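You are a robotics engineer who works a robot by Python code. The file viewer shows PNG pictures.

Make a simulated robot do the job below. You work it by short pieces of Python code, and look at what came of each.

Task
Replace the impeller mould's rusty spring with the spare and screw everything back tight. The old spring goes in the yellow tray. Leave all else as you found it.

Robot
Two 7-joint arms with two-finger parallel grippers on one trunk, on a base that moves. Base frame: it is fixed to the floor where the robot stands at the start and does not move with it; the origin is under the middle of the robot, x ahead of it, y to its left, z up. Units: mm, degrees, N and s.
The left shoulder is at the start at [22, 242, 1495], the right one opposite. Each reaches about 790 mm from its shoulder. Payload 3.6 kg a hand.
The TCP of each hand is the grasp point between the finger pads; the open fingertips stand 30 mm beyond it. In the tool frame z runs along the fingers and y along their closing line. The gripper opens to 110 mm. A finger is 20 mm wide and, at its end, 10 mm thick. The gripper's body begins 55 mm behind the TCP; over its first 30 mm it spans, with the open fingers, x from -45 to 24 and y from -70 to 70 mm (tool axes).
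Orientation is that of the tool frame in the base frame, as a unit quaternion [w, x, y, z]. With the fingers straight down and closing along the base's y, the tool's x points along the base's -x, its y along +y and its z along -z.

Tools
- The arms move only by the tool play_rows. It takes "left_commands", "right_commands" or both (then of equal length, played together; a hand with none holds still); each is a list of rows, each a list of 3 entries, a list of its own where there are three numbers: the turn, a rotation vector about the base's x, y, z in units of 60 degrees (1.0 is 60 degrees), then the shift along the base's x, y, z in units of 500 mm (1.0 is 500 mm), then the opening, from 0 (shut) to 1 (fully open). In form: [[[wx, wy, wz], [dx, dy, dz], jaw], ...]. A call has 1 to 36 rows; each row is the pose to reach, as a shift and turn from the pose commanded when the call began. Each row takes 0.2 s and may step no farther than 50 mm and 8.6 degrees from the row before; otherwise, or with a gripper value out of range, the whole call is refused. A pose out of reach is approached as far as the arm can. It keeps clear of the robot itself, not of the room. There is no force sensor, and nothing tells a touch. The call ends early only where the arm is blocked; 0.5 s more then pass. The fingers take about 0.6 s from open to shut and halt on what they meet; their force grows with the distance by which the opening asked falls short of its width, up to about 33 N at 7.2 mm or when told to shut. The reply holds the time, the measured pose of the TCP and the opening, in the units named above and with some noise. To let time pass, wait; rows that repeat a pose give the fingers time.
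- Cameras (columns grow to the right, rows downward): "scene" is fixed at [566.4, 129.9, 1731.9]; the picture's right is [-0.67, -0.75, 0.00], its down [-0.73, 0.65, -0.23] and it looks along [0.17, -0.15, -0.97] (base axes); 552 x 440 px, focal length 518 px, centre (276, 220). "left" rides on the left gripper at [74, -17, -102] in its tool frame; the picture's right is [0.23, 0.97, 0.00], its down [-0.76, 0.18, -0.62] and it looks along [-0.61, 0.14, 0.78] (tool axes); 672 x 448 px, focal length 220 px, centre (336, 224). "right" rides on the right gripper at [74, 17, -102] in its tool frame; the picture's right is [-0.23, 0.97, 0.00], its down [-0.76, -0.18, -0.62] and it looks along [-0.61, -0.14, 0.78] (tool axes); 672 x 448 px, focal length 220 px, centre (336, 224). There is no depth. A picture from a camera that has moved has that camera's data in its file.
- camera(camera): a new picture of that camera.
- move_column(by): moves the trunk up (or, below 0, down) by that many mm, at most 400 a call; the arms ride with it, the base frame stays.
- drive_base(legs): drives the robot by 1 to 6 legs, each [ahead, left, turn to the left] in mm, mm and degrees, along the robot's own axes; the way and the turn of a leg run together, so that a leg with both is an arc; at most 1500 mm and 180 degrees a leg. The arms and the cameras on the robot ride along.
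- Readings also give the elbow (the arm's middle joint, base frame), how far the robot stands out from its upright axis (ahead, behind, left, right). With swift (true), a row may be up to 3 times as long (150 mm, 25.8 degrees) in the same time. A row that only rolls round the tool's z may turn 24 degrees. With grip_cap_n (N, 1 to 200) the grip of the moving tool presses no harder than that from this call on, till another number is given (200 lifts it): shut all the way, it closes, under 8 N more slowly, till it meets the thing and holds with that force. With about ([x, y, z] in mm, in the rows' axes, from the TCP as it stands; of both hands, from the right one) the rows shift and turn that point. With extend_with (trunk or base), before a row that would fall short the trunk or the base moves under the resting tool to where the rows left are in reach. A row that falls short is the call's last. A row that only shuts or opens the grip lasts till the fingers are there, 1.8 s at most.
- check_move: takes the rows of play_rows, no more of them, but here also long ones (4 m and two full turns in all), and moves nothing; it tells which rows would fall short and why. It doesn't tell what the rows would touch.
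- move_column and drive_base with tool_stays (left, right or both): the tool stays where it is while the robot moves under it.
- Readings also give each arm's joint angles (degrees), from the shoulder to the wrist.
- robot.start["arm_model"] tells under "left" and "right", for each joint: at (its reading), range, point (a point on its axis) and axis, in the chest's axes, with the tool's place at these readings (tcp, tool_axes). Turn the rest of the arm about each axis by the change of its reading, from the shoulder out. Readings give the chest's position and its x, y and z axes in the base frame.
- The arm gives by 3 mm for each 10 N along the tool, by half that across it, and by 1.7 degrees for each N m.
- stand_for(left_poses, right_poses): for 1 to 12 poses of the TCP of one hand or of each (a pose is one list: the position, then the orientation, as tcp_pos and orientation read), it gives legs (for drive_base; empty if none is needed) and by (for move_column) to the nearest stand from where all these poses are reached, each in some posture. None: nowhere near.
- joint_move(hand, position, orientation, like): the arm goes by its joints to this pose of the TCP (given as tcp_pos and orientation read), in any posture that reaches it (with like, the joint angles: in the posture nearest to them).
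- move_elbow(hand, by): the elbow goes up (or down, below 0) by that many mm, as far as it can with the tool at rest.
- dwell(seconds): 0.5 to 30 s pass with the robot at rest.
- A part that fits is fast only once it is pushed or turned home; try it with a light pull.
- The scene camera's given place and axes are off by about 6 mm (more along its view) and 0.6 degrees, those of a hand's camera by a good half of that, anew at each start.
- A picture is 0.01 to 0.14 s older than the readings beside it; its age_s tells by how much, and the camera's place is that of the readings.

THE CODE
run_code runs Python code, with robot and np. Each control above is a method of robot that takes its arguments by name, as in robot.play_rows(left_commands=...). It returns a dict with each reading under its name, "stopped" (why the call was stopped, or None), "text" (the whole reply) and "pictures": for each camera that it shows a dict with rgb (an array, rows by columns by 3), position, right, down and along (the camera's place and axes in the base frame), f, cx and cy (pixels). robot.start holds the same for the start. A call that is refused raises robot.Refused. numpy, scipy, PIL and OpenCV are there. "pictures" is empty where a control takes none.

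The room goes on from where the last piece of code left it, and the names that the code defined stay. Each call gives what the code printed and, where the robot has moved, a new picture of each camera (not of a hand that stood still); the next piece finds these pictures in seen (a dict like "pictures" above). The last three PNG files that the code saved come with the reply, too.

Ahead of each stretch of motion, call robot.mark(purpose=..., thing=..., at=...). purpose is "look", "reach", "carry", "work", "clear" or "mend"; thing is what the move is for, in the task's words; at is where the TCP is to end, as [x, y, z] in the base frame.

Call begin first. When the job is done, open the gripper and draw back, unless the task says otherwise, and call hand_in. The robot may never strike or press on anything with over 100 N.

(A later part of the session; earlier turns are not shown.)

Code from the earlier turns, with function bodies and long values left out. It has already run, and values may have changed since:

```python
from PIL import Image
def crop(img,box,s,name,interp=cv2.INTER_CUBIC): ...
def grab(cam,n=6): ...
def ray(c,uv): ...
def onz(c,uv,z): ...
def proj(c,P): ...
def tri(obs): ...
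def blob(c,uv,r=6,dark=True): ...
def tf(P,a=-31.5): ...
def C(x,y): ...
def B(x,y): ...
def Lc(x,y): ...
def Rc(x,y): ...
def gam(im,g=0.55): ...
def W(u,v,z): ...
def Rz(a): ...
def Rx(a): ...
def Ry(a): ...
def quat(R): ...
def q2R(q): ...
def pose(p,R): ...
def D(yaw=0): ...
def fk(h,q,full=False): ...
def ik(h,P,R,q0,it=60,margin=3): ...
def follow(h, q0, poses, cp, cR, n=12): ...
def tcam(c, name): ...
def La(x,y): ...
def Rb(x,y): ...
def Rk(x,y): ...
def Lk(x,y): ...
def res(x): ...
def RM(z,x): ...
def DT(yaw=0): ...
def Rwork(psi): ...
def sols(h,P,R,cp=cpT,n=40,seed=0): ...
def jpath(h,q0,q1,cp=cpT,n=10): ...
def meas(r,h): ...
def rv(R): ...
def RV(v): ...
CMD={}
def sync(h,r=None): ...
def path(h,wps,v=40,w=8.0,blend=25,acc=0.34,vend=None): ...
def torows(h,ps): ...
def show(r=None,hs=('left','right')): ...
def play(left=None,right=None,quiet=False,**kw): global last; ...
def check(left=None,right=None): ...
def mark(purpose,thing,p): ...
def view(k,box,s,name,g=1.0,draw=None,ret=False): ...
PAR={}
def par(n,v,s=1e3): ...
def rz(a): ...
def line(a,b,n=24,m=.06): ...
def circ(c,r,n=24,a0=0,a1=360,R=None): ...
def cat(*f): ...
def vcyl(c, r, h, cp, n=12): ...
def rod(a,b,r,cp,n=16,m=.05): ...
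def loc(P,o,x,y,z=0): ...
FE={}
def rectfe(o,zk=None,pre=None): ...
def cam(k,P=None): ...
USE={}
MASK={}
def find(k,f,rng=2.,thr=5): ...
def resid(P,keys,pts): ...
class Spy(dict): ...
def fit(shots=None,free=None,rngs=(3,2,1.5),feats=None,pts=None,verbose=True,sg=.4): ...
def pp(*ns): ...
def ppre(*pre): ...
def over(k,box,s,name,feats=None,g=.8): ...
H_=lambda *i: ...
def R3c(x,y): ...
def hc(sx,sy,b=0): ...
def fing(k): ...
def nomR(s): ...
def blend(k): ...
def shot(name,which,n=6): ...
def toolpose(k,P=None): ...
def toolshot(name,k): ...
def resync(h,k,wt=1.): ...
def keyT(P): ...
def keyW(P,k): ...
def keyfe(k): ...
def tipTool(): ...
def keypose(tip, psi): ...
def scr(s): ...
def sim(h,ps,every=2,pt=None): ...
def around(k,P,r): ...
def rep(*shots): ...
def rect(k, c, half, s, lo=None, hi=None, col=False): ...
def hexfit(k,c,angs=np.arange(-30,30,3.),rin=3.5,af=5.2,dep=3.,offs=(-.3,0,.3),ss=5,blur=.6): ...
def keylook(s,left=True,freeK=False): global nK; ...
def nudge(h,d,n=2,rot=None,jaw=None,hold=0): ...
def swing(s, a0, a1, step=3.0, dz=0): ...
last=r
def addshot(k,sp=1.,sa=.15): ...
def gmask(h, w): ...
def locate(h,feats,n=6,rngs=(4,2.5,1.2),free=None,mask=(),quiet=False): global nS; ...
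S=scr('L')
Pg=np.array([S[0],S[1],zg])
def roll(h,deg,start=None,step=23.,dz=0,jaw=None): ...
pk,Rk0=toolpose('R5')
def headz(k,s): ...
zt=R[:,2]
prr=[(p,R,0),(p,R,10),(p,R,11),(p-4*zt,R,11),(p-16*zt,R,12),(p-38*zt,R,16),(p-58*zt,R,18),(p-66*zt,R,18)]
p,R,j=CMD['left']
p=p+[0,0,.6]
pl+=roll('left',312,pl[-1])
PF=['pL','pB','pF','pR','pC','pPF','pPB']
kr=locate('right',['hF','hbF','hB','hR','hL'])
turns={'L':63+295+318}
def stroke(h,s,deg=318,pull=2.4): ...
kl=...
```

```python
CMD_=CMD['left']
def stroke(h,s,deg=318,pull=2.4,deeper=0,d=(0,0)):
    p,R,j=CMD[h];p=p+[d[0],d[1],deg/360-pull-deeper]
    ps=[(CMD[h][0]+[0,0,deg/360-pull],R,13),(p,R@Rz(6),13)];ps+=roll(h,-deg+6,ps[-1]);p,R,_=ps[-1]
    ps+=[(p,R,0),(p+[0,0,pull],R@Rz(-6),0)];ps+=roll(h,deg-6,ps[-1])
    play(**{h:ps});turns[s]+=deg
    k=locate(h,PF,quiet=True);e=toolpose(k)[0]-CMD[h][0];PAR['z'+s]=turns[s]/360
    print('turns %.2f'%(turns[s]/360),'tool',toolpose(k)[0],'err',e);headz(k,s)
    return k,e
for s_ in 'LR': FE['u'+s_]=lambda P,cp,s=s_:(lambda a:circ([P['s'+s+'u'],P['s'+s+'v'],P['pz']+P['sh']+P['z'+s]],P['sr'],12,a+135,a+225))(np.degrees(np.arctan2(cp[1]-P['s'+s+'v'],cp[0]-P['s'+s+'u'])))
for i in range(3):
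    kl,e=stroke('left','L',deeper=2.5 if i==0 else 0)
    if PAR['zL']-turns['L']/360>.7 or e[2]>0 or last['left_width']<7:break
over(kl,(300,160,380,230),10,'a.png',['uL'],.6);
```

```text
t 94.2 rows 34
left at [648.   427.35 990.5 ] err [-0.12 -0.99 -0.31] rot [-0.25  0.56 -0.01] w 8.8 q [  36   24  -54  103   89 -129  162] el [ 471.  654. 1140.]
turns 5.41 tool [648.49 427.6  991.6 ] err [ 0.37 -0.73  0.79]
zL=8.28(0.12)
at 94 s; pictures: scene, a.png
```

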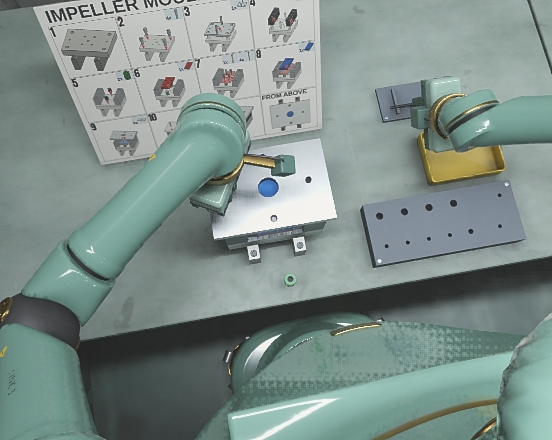

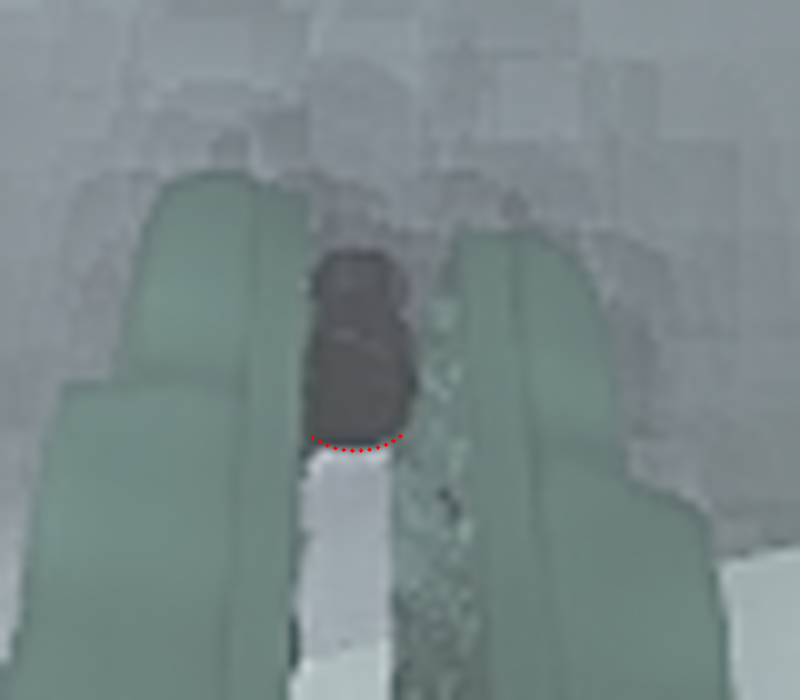

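```python
resync('left',kl);resync('right',kr)
p,R,j=CMD['left'];YAWL=np.degrees(np.arctan2(-R[1,0],-R[0,0]));print(YAWL)
top=np.array([S[0],S[1],p[2]+80])
pl=path('left',[(top,DT(YAWL),0)],v=16)
h0=np.array([PAR['h0u'],PAR['h0v'],PAR['rz']])
rest=[(np.array([600,330,1075.]),DT(40),0),(h0+[10,20,230],DT(25),0),(h0+[0,0,110],DT(20),0),(h0+[0,0,65],DT(20),0)]
check(left=pl+rest);sim('left',pl+rest,3)
prr=path('right',[([660,20,935],DT(30),18)],v=35)
check(right=prr);sim('right',prr,4)
```

```text
60.05016525711657
left every row is in reach
0 [648. 428. 997.]  cam [ 628.  356. 1099.] [  37.   25.  -55.  104.   90. -130.  164.] 0.1
3 [ 648.  428. 1040.]  cam [ 627.  356. 1142.] [  59.   33.  -77.  109.  100. -114.  169.] 0.0
6 [ 648.  428. 1072.]  cam [ 626.  356. 1174.] [  77.   34.  -93.  111.  105. -101.  169.] 0.2
9 [539. 177. 943.]  cam [ 476.  136. 1045.] [  57.  -11. -101.   78.   86.  -96.  145.] 0.0
10 [539. 177. 898.]  cam [ 476.  136. 1000.] [  52.  -13. -103.   70.   80.  -90.  138.] 0.0
right every row is in reach
0 [746.  70. 898.]  cam [677.   0. 978.] [  63.   40. -109.   89.   41.  -55.   15.] 0.1
4 [710.  49. 914.]  cam [ 632.   -0. 1001.] [  65.   44. -106.   95.   61.  -66.   28.] 0.0
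8 [670.  26. 931.]  cam [ 596.   -1. 1030.] [  66.   50. -103.   98.   82.  -71.   41.] 0.0
10 [660.  20. 935.]  cam [ 588.   -2. 1037.] [  66.   52. -103.   98.   87.  -71.   44.] 0.1
at 94 s; pictures: scene
```

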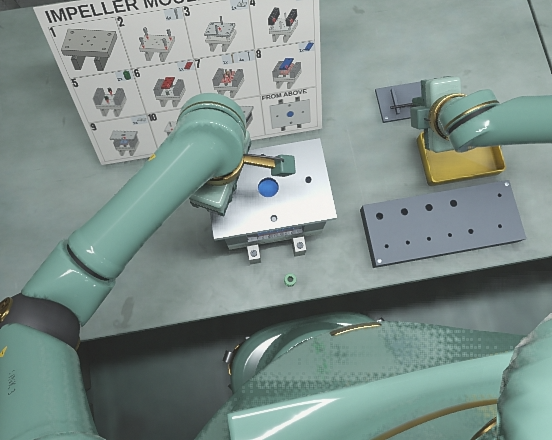

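```python
pl=path('left',[([S[0],S[1],p[2]+10],DT(YAWL),0),(top,DT(25),0)],v=14,w=6,blend=4)
mark('carry','left screw',h0+[0,0,75])
play(left=pl,right=prr)
kl=locate('left',PF);kr=locate('right',['rL','rB','rF']+H_(0,1,2,3,6,7,8,9))
shot('S4','scene')
Image.fromarray(np.hstack([view(kl,(280,90,400,230),7,None,.6),view(kr,(532,180,672,320),7,None,.7)])).save('a.png')
```

```text
t 97.0 rows 11
left at [ 647.64  426.78 1071.9 ] err [-0.48 -1.26  0.3 ] rot [-0.14 -0.47 -0.04] w 8.8 q [  49   29  -60  112  108 -137  144] el [ 513.  676. 1191.]
right at [661.28  17.73 935.4 ] err [ 1.28 -2.27  0.4 ] rot [0.3  0.18 0.12] w 17.9 q [  66   52 -102   98   88  -72   43] el [ 492. -164. 1275.]
L114 pL:14/0.38 pB:20/0.30 pF:15/0.16 pR:11/0.18 pC:40/0.18 pPF:24/0.13 pPB:24/0.12 [-0.64  0.96  0.58 -0.13  0.09 -0.05]
L114 tool [ 647.46  427.61 1072.22] err [-0.66 -0.43  0.62] rot [-0.18 -0.41 -0.11]
R115 rL:16/0.04 rB:11/0.11 rF:1/0.08 h0:16/0.33 h1:16/0.35 h2:12/0.44 h3:0/0.00 h6:16/0.08 h7:16/0.06 h8:16/0.09 h9:16/0.18 [ 0.09  0.34 -0.48 -0.08 -0.    0.02]
R115 tool [660.82  18.8  935.47] err [ 0.82 -1.2   0.47] rot [0.16 0.18 0.12]
at 97 s; pictures: scene, right, left, a.png
```

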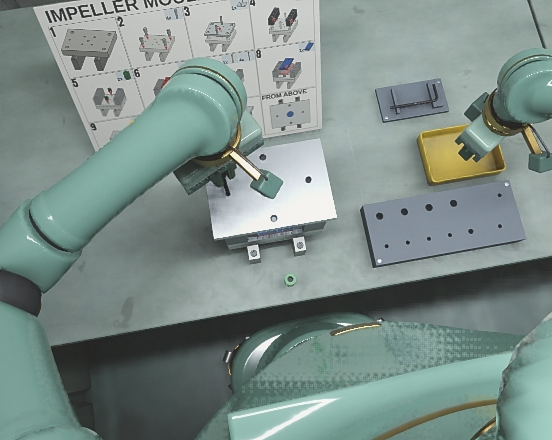

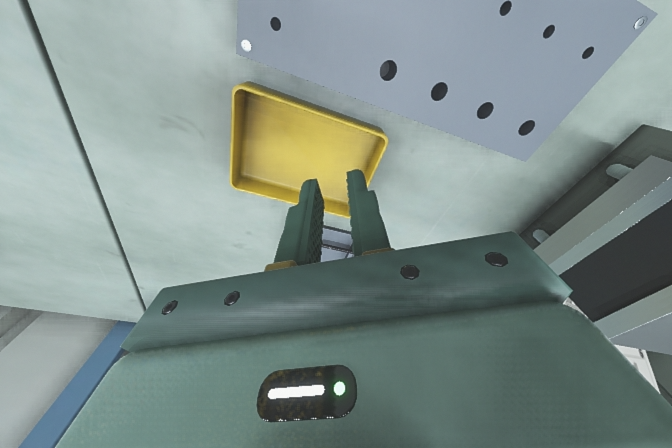

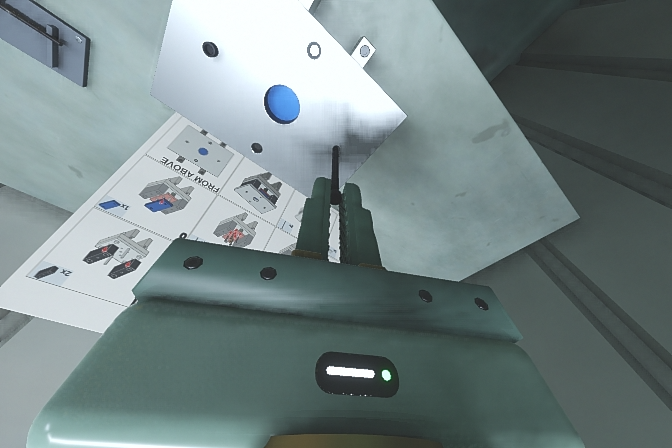

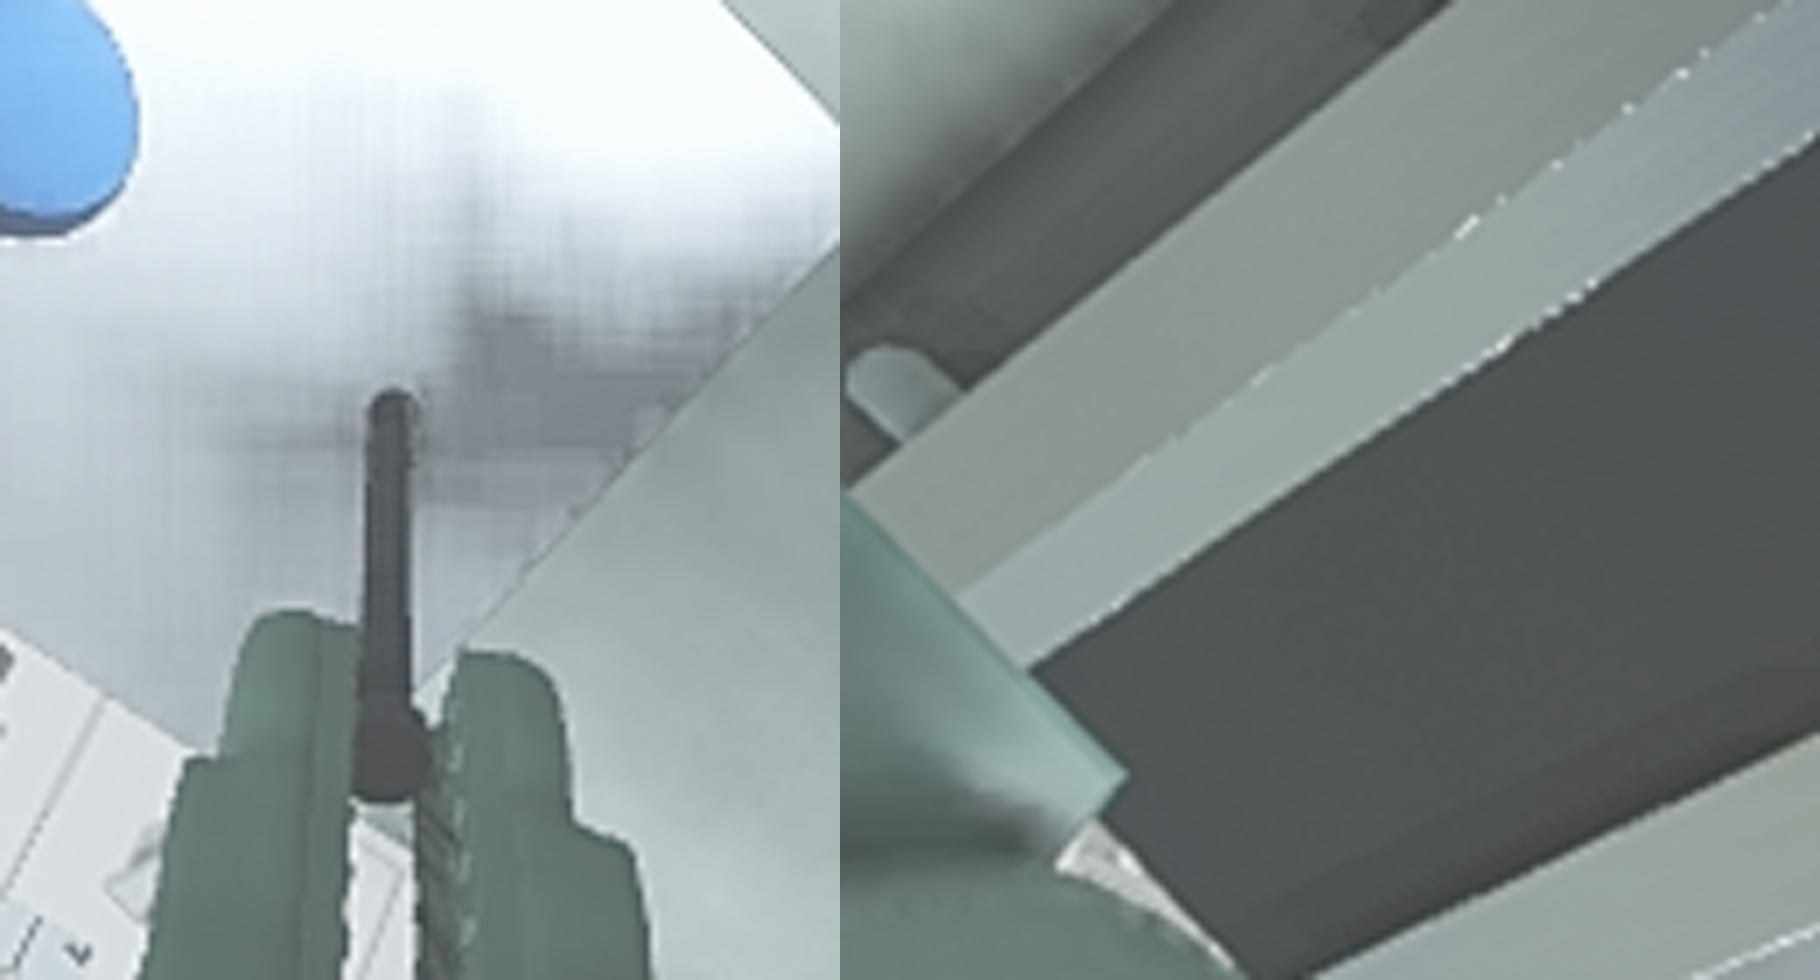

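```python
hole=np.array([S[0],S[1],PAR['pz']])
dr=[circ(hole,3.3)[0]]+[hole+[0,0,z] for z in(10,20)]
Image.fromarray(np.vstack([np.hstack([view(kl,around(kl,hole+[0,0,8],16),22,None,.6),view(kl,around(kl,hole+[0,0,8],16),22,None,.6,dr)]),np.hstack([view('S4',around('S4',hole+[0,0,25],16),22,None,.7),view('S4',around('S4',hole+[0,0,25],16),22,None,.7,dr)])])).save('a.png')
```

```text
at 97 s; pictures: a.png
```

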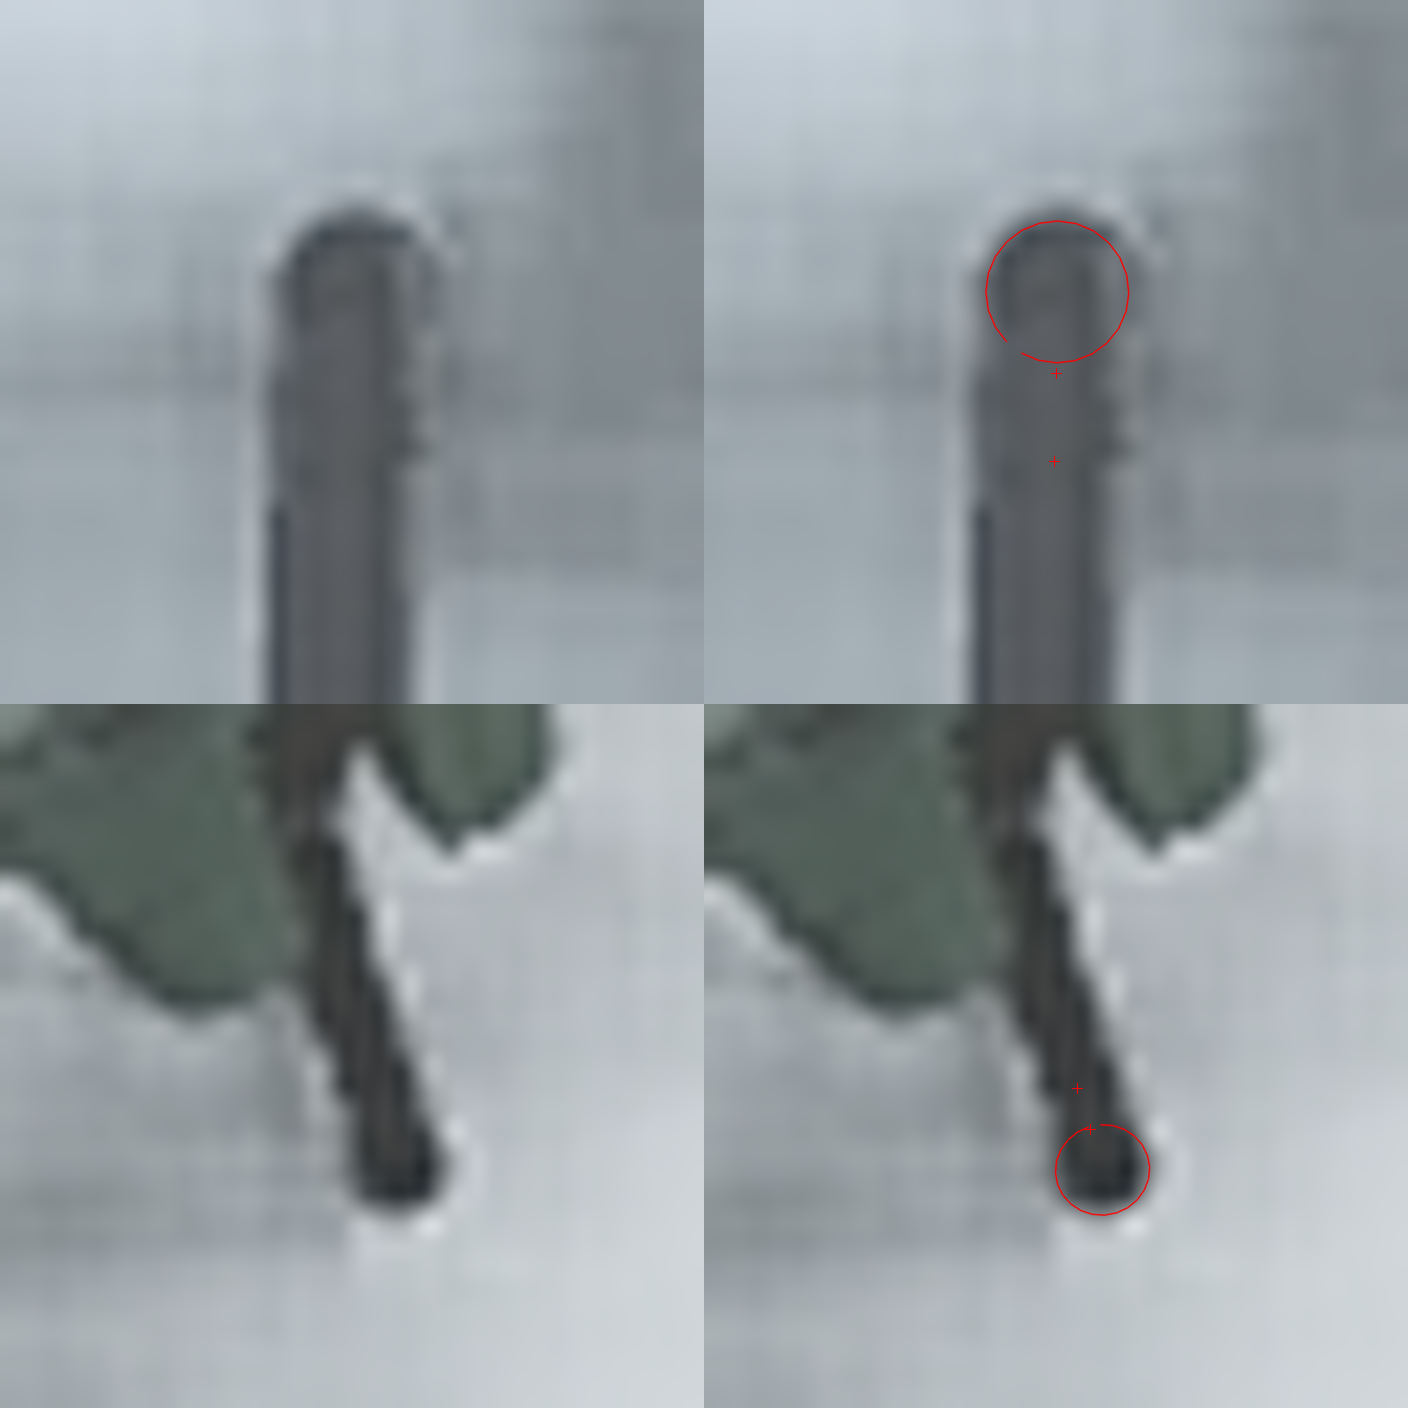

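```python
pl=path('left',[(CMD['left'][0]+[0,0,24],None,0)],v=12)
check(left=pl);play(left=pl)
kl=locate('left',PF);shot('S5','scene')
dr=[circ(hole,3.3)[0]]+[hole+[0,0,z] for z in(10,20,30)]
Image.fromarray(np.vstack([np.hstack([view(kl,around(kl,hole+[0,0,20],20),16,None,.6),view(kl,around(kl,hole+[0,0,20],20),16,None,.6,dr)]),np.hstack([view('S5',around('S5',hole+[0,0,35],20),16,None,.7),view('S5',around('S5',hole+[0,0,35],20),16,None,.7,dr)])])).save('a.png')
```

```text
left every row is in reach
t 98.1 rows 4
left at [ 647.05  427.94 1096.  ] err [-1.07 -0.09  0.4 ] rot [-0.09 -0.31 -0.04] w 8.8 q [  55   30  -63  114  113 -136  146] el [ 528.  682. 1214.]
L116 pL:17/0.20 pB:19/0.19 pF:15/0.19 pR:13/0.18 pC:40/0.21 pPF:24/0.08 pPB:24/0.17 [ 0.37  0.83  0.86 -0.06 -0.05 -0.07]
L116 tool [ 647.67  427.78 1095.92] err [-0.45 -0.26  0.32] rot [-0.19 -0.46 -0.15]
at 98 s; pictures: scene, left, a.png
```

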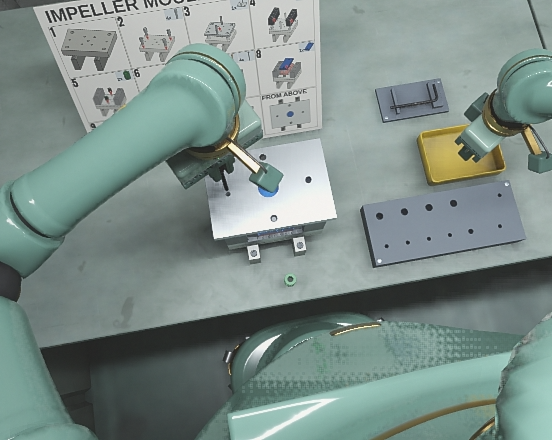

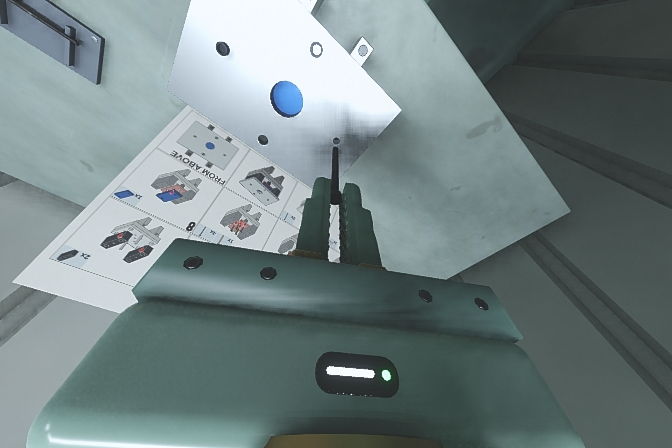

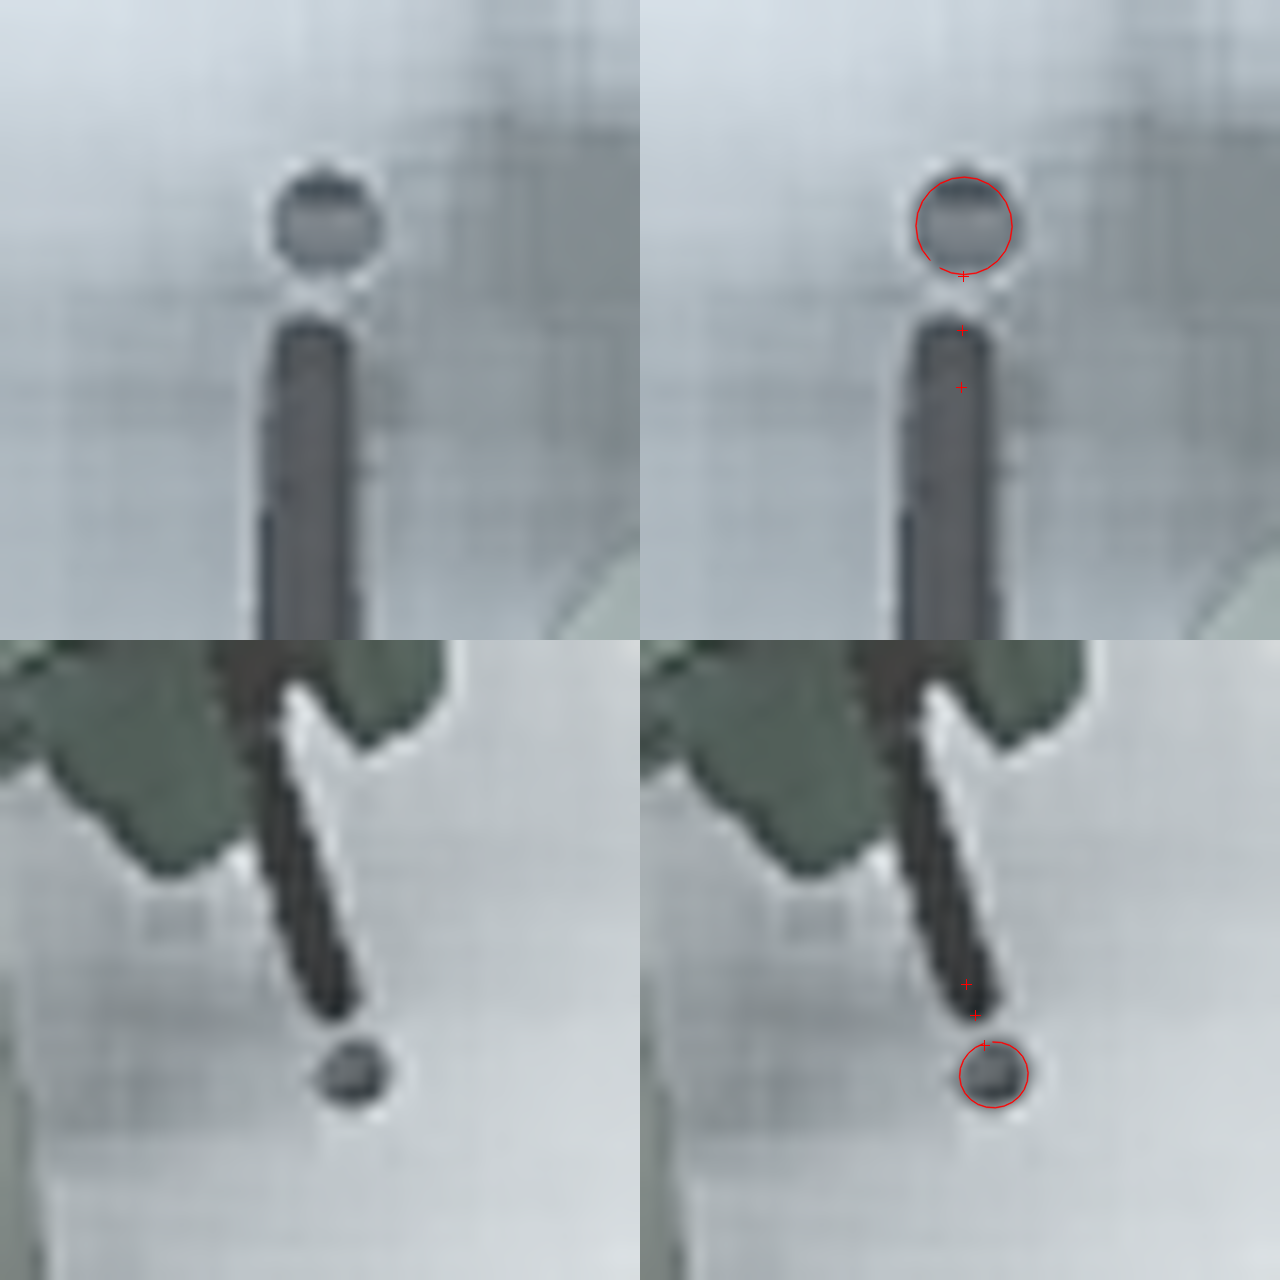

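```python
for n,v,s_ in(('Tx',0,1.5),('Ty',0,1),('Tz',117.2,3),('Tu',0,.7),('Tv',0,.2),('Tr',2.9,.3)):par(n,v,s_)
def heldW(P,k):
    p,R=toolpose(k,P);return p+R@[P['Tu'],P['Tv'],28],p+R@[P['Tx'],P['Ty'],P['Tz']]
def heldfe(k,lo=.15,hi=.96):
    def side(P,cp):
        a,b=heldW(P,k);return rod(a+(b-a)*lo,a+(b-a)*hi,P['Tr'],cp,16,0)
    def tip(P,cp):
        a,c=heldW(P,k);d=(c-a)/np.linalg.norm(c-a);w=cp-c;sg=np.sign(w@d);w=w-d*(w@d);w*=-sg/np.linalg.norm(w)
        return circ(c,P['Tr']-.7,6,-45,45,np.stack([w,np.cross(d,w),d],1))
    FE['Ts'+k]=side;FE['Tt'+k]=tip;return ['Ts'+k,'Tt'+k]
TF=['Tx','Ty','Tz','Tu','Tv','Tr']
hf=heldfe(kl,.3);USE[kl]+=hf;USE['S5']=hf;MASK[kl]=[]
fit(shots=[kl,'S5'],feats=hf,free=TF,rngs=(2,1.2),sg=.25);pp(*TF)
USE[kl]=PF;USE.pop('S5')
resync('left',kl)
tT=lambda:np.array([PAR['Tx'],PAR['Ty'],PAR['Tz']])
Rl=DT(10);Ph=h0+[0,0,7]-Rl@tT()
pl=path('left',[([575,270,1096],DT(15),0),(Ph+[4,8,60],Rl,0),(Ph,Rl,0)],v=38)
check(left=pl);sim('left',pl,3,tT())
```

```text
L116 TsL116:32/0.09 TtL116:6/0.06 [ 0.37  0.83  0.86 -0.06 -0.05 -0.07]
S5 TsL116:32/0.13 TtL116:6/0.06 [0 0 0 0 0 0]
Tx=-1.02(0.38) Ty=0.21(0.11) Tz=119.46(1.12) Tu=-0.02(0.51) Tv=0.09(0.14) Tr=2.83(0.06)
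left every row is in reach
0 [ 643.  417. 1096.] [644. 417. 976.] cam [ 582.  372. 1198.] [  56.   29.  -64.  114.  113. -136.  148.] 0.0
3 [ 603.  331. 1096.] [604. 332. 977.] cam [ 539.  292. 1198.] [  59.   16.  -73.  112.  114. -137.  157.] 0.0
6 [ 564.  243. 1072.] [565. 243. 952.] cam [ 497.  209. 1174.] [  55.    1.  -78.  103.  107. -136.  157.] 0.0
9 [540. 181. 995.] [541. 182. 876.] cam [ 471.  152. 1097.] [  42.  -10.  -79.   87.   84. -128.  141.] 0.0
11 [538. 177. 960.] [539. 177. 840.] cam [ 469.  147. 1062.] [  39.  -11.  -80.   81.   76. -120.  134.] 0.0
at 98 s; pictures: scene
```

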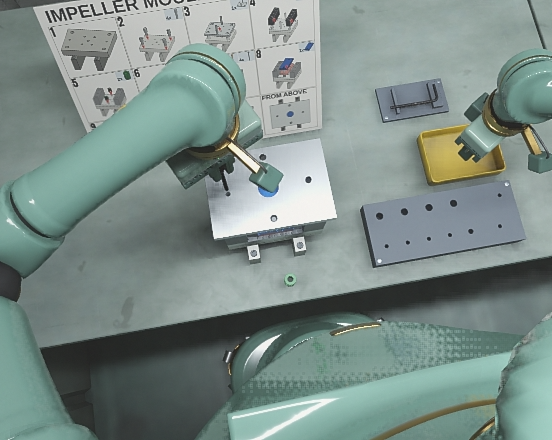

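```python
play(left=pl)
def rodlook(h,target,feats,ofeats,free=('Tx','Ty','Tz'),lo=.3):
    o='left' if h=='right' else 'right'
    k=locate(h,feats,quiet=True);ko=locate(o,ofeats,quiet=True)
    hf=heldfe(k,lo);m=MASK[k];USE[k]+=hf;USE[ko]+=hf;MASK[k]=m[2:]
    fit(shots=[k,ko],free=lambda n:n.startswith((k+'.',ko+'.')) or n in free,rngs=(3,2,1.2),sg=.25);pp(*TF)
    a,b=heldW(PAR,k);print('tip-target',b-target,'lean',(b-a)[:2]/np.linalg.norm(b-a)*57.3,'pose err',toolpose(k)[0]-CMD[h][0])
    c0=target+[0,0,8]
    Image.fromarray(np.hstack([over(q,around(q,c0,30),12,None,USE[q],.7) for q in(k,ko)])).save('a.png')
    USE[k]=feats;USE[ko]=ofeats
    return k,b-target
RKF=['rL','rB','rF']
kl,e=rodlook('left',h0,RKF+H_(1,2,6,7,8),RKF+H_(1,2,6,7,8,9))
```

```text
t 101.0 rows 12
left at [537.5 178.2 959.5] err [-0.08  1.66 -0.39] rot [-0.07 -0.15  0.18] w 8.8 q [  44  -10  -85   82   79 -115  135] el [ 502.  465. 1150.]
L117 rL:15/0.09 rB:21/0.07 rF:20/0.11 h1:16/0.29 h2:16/0.20 h6:7/0.05 h7:16/0.08 h8:16/0.04 TsL117:32/0.08 TtL117:1/0.23 [ 0.56  0.18  0.46 -0.04  0.06 -0.11]
R118 rL:11/0.12 rB:17/0.23 rF:1/0.04 h1:14/0.39 h2:12/0.53 h6:16/0.09 h7:16/0.07 h8:16/0.13 h9:16/0.21 TsL117:18/0.15 TtL117:6/0.15 [-0.38  0.26 -0.45 -0.08 -0.14  0.02]
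Tx=-0.17(0.14) Ty=0.00(0.12) Tz=117.87(0.30) Tu=-0.02(0.51) Tv=0.09(0.14) Tr=2.83(0.06)
tip-target [0.19 0.77 8.31] lean [ 0.19 -0.19] pose err [ 0.82  1.44 -0.27]
at 101 s; pictures: scene, left, a.png
```

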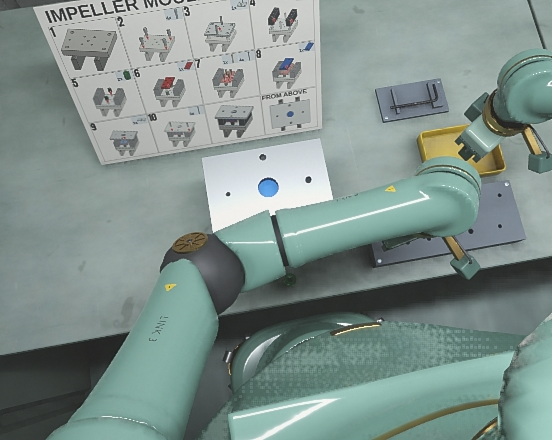

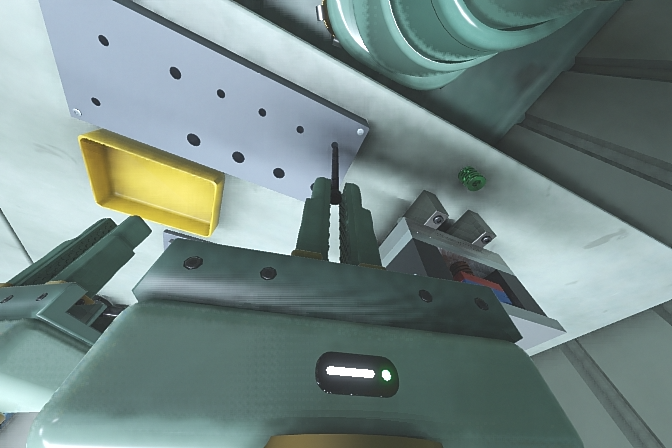

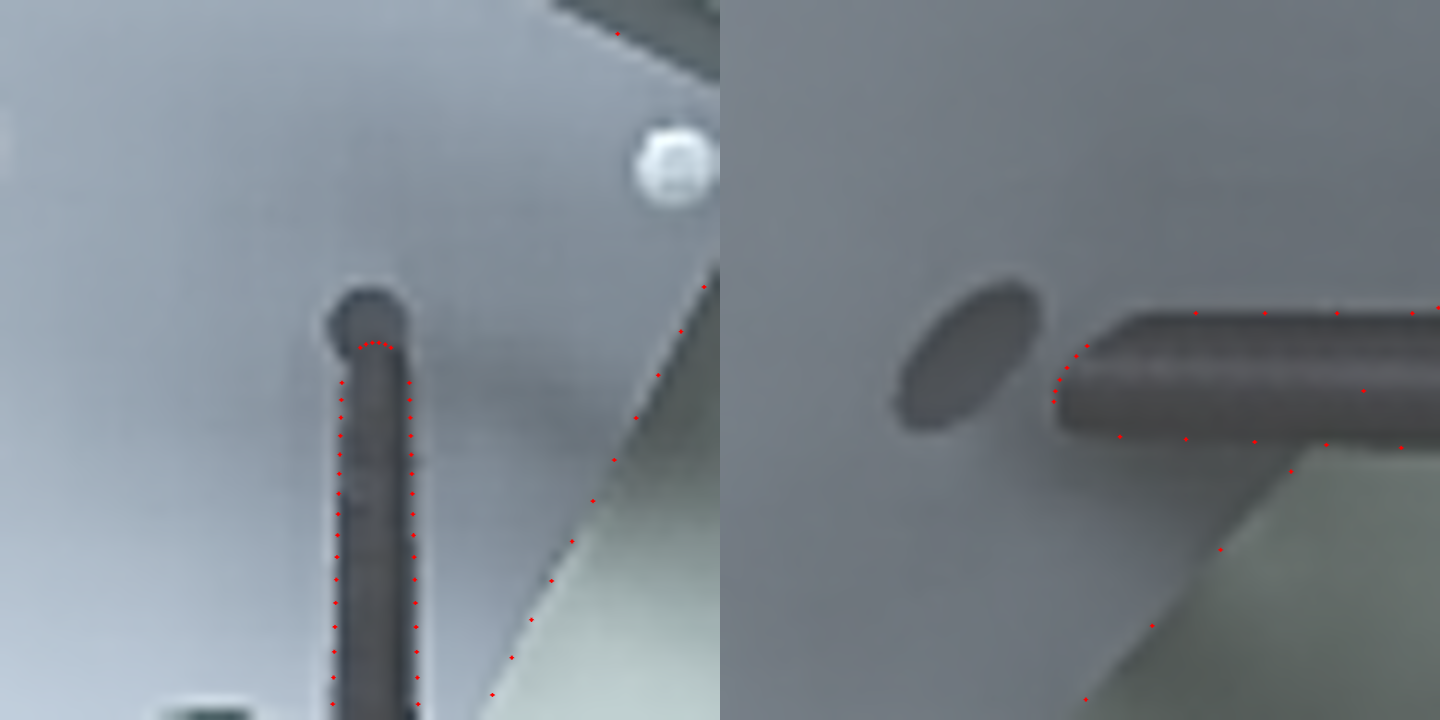

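```python
view(kl,(390,150,570,345),7,'b.png',.55)
def down(h,e,zs,jaw=None):
    # e: present offset from the target; zs: heights above the target to pass
    p,R,j=CMD[h];return [(p+[-e[0],-e[1],z-e[2]],R,j if jaw is None else jaw) for z in zs]
play(left=down('left',e,(5.5,2.5,1)))
kl,e=rodlook('left',h0,RKF+H_(1,2,6,7,8),RKF+H_(1,2,6,7,8,9),free=('Tx','Ty'))
```

```text
t 102.1 rows 3
left at [538.01 176.4  950.3 ] err [ 0.62  0.63 -2.28] rot [0.   0.   0.18] w 8.8 q [  43  -10  -85   80   78 -114  134] el [ 498.  464. 1148.]
L119 rL:16/0.20 rB:20/0.10 rF:20/0.34 h1:16/0.25 h2:16/0.25 h6:6/0.33 h7:16/0.12 h8:16/0.09 TsL119:32/0.15 TtL119:6/0.13 [-0.41  1.29 -0.66 -0.27 -0.15 -0.19]
R120 rL:8/0.06 rB:16/0.21 rF:1/0.24 h1:15/0.36 h2:13/0.52 h6:16/0.13 h7:16/0.07 h8:16/0.12 h9:16/0.23 TsL119:22/0.17 TtL119:6/0.10 [-0.07  0.4  -0.28 -0.12 -0.06  0.05]
Tx=0.47(0.10) Ty=-0.48(0.11) Tz=117.87(0.30) Tu=-0.02(0.51) Tv=0.09(0.14) Tr=2.83(0.06)
tip-target [-0.51 -0.97 -0.61] lean [-0.04 -0.76] pose err [ 0.59  1.44 -1.88]
at 102 s; pictures: scene, left, b.png, a.png
```

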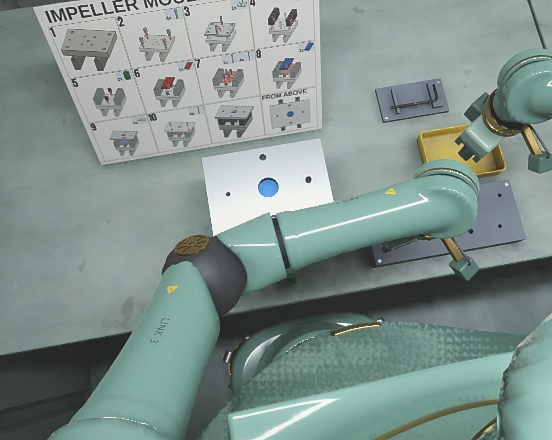

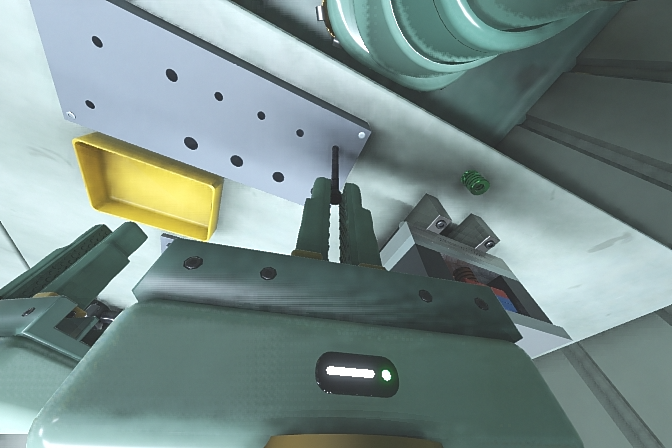

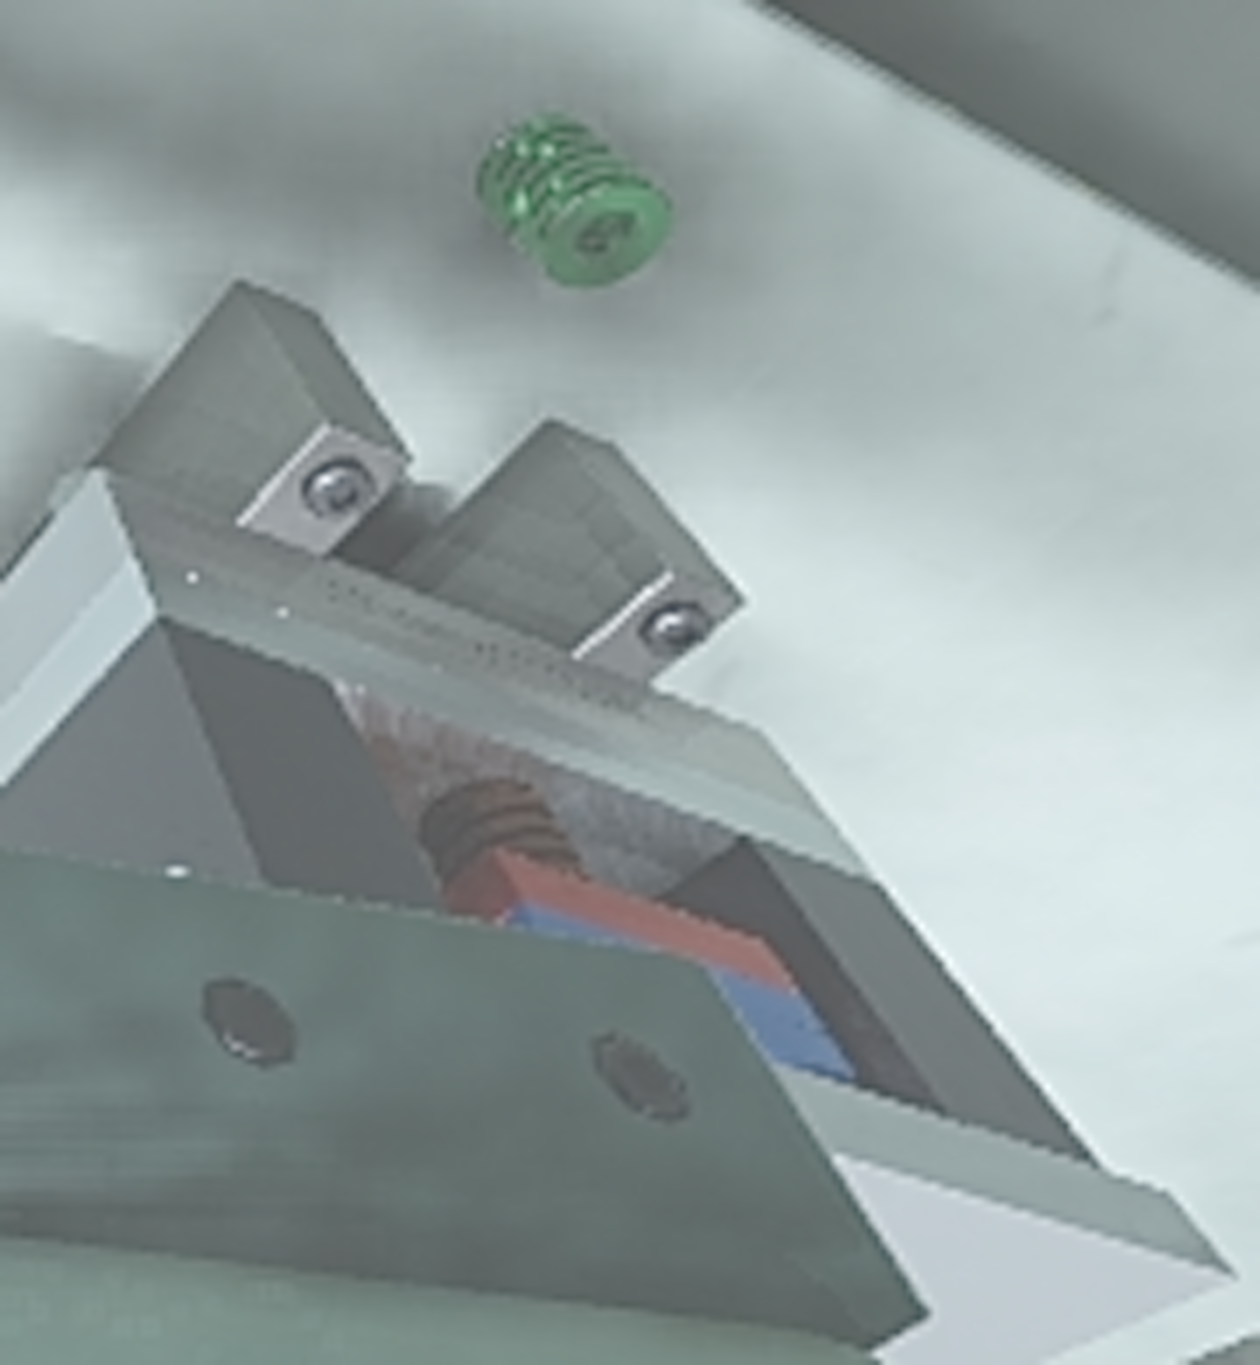

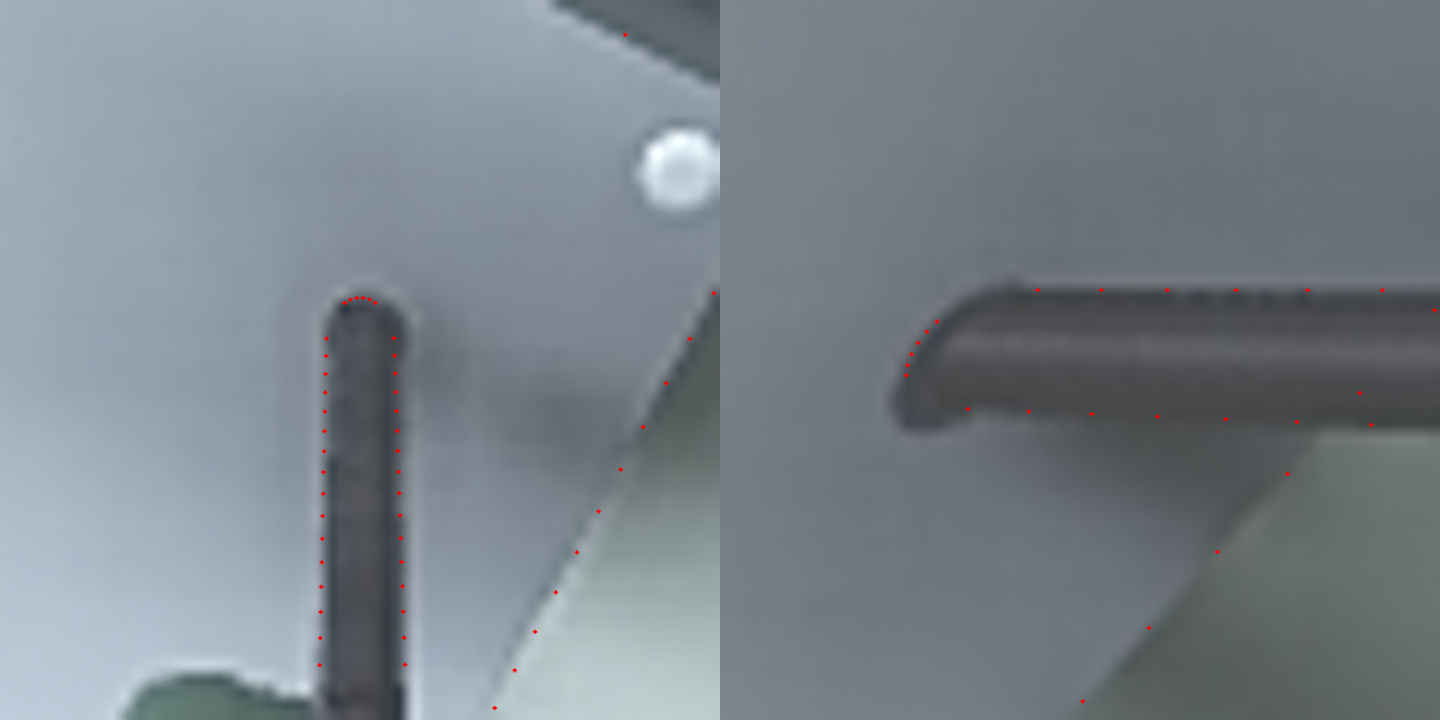

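```python
PAR.update(Tx=-.17,Ty=0.)
play(left=down('left',[-.3,-.4,-.6],(-1,-2.5,-5)))
kl,e=rodlook('left',h0,RKF+H_(1,2,6,7,8),RKF+H_(1,2,6,7,8,9),free=())
```

```text
t 103.0 rows 3
left at [536.37 175.63 947.2 ] err [-1.32 -0.54 -0.98] rot [0.   0.   0.18] w 8.8 q [  43  -10  -86   79   77 -113  133] el [ 498.  461. 1148.]
L121 rL:18/0.12 rB:21/0.09 rF:20/0.19 h1:16/0.32 h2:16/0.27 h6:6/0.18 h7:16/0.10 h8:16/0.12 TsL121:32/0.17 TtL121:2/0.83 [ 0.32  0.88  0.68 -0.15  0.07 -0.08]
R122 rL:8/0.06 rB:15/0.18 rF:1/0.14 h1:15/0.43 h2:13/0.55 h6:16/0.11 h7:16/0.10 h8:16/0.13 h9:16/0.17 TsL121:21/0.26 TtL121:0/0.00 [-0.46  0.25 -0.5  -0.07 -0.18  0.06]
Tx=-0.17(0.10) Ty=0.00(0.11) Tz=117.87(0.30) Tu=-0.02(0.51) Tv=0.09(0.14) Tr=2.83(0.06)
tip-target [-1.44 -1.53 -3.47] lean [ 0.1  -0.27] pose err [-0.74 -0.33 -0.34]
at 103 s; pictures: scene, left, a.png
```

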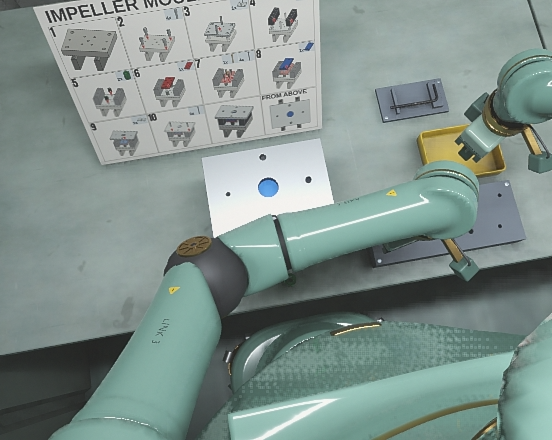

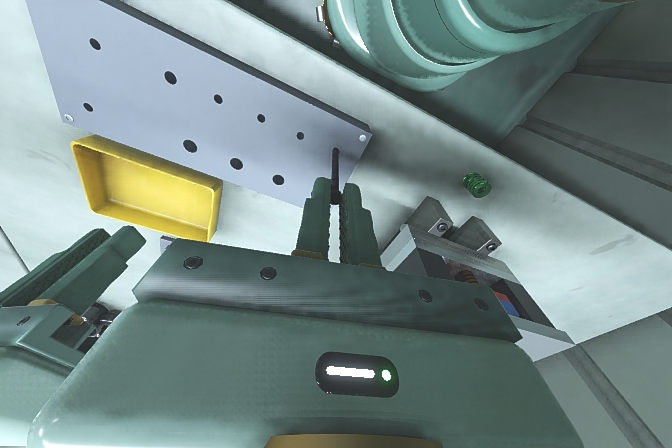

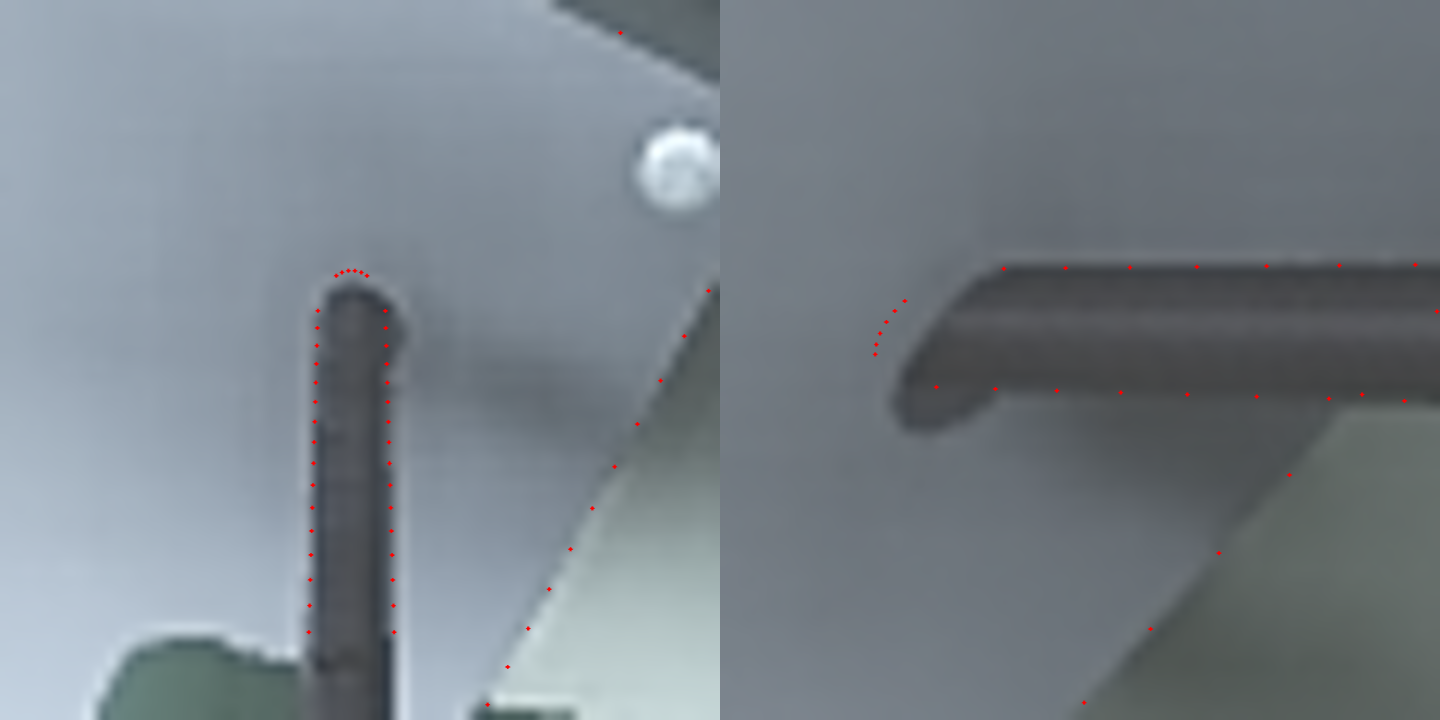

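```python
play(left=down('left',[-.9,-1.,-4.2],(-7,-13,-21,-27,-30)))
kl,e=rodlook('left',h0,RKF+H_(1,2,6,7,8),RKF+H_(1,2,6,7,8,9),free=())
```

```text
t 104.3 rows 5
left at [540.03 176.35 922.  ] err [ 1.44 -0.82 -0.38] rot [0.   0.   0.18] w 8.8 q [  41  -11  -86   75   73 -107  128] el [ 488.  461. 1143.]
L123 rL:18/0.15 rB:20/0.06 rF:19/0.25 h1:16/0.31 h2:16/0.34 h6:0/0.00 h7:16/0.04 h8:16/0.07 TsL123:19/0.18 TtL123:0/0.00 [-0.51  0.65  0.53 -0.21 -0.08 -0.15]
R124 rL:14/0.10 rB:17/0.25 rF:1/0.30 h1:15/0.38 h2:13/0.55 h6:16/0.09 h7:16/0.07 h8:16/0.12 h9:16/0.23 TsL123:15/0.35 TtL123:0/0.00 [-0.09  0.31 -0.37 -0.11 -0.07  0.05]
Tx=-0.17(0.10) Ty=0.00(0.11) Tz=117.87(0.30) Tu=-0.02(0.51) Tv=0.09(0.14) Tr=2.83(0.06)
tip-target [  0.33  -0.76 -29.89] lean [ 0.21 -0.28] pose err [-0.09 -0.54 -0.96]
at 104 s; pictures: scene, left, a.png
```

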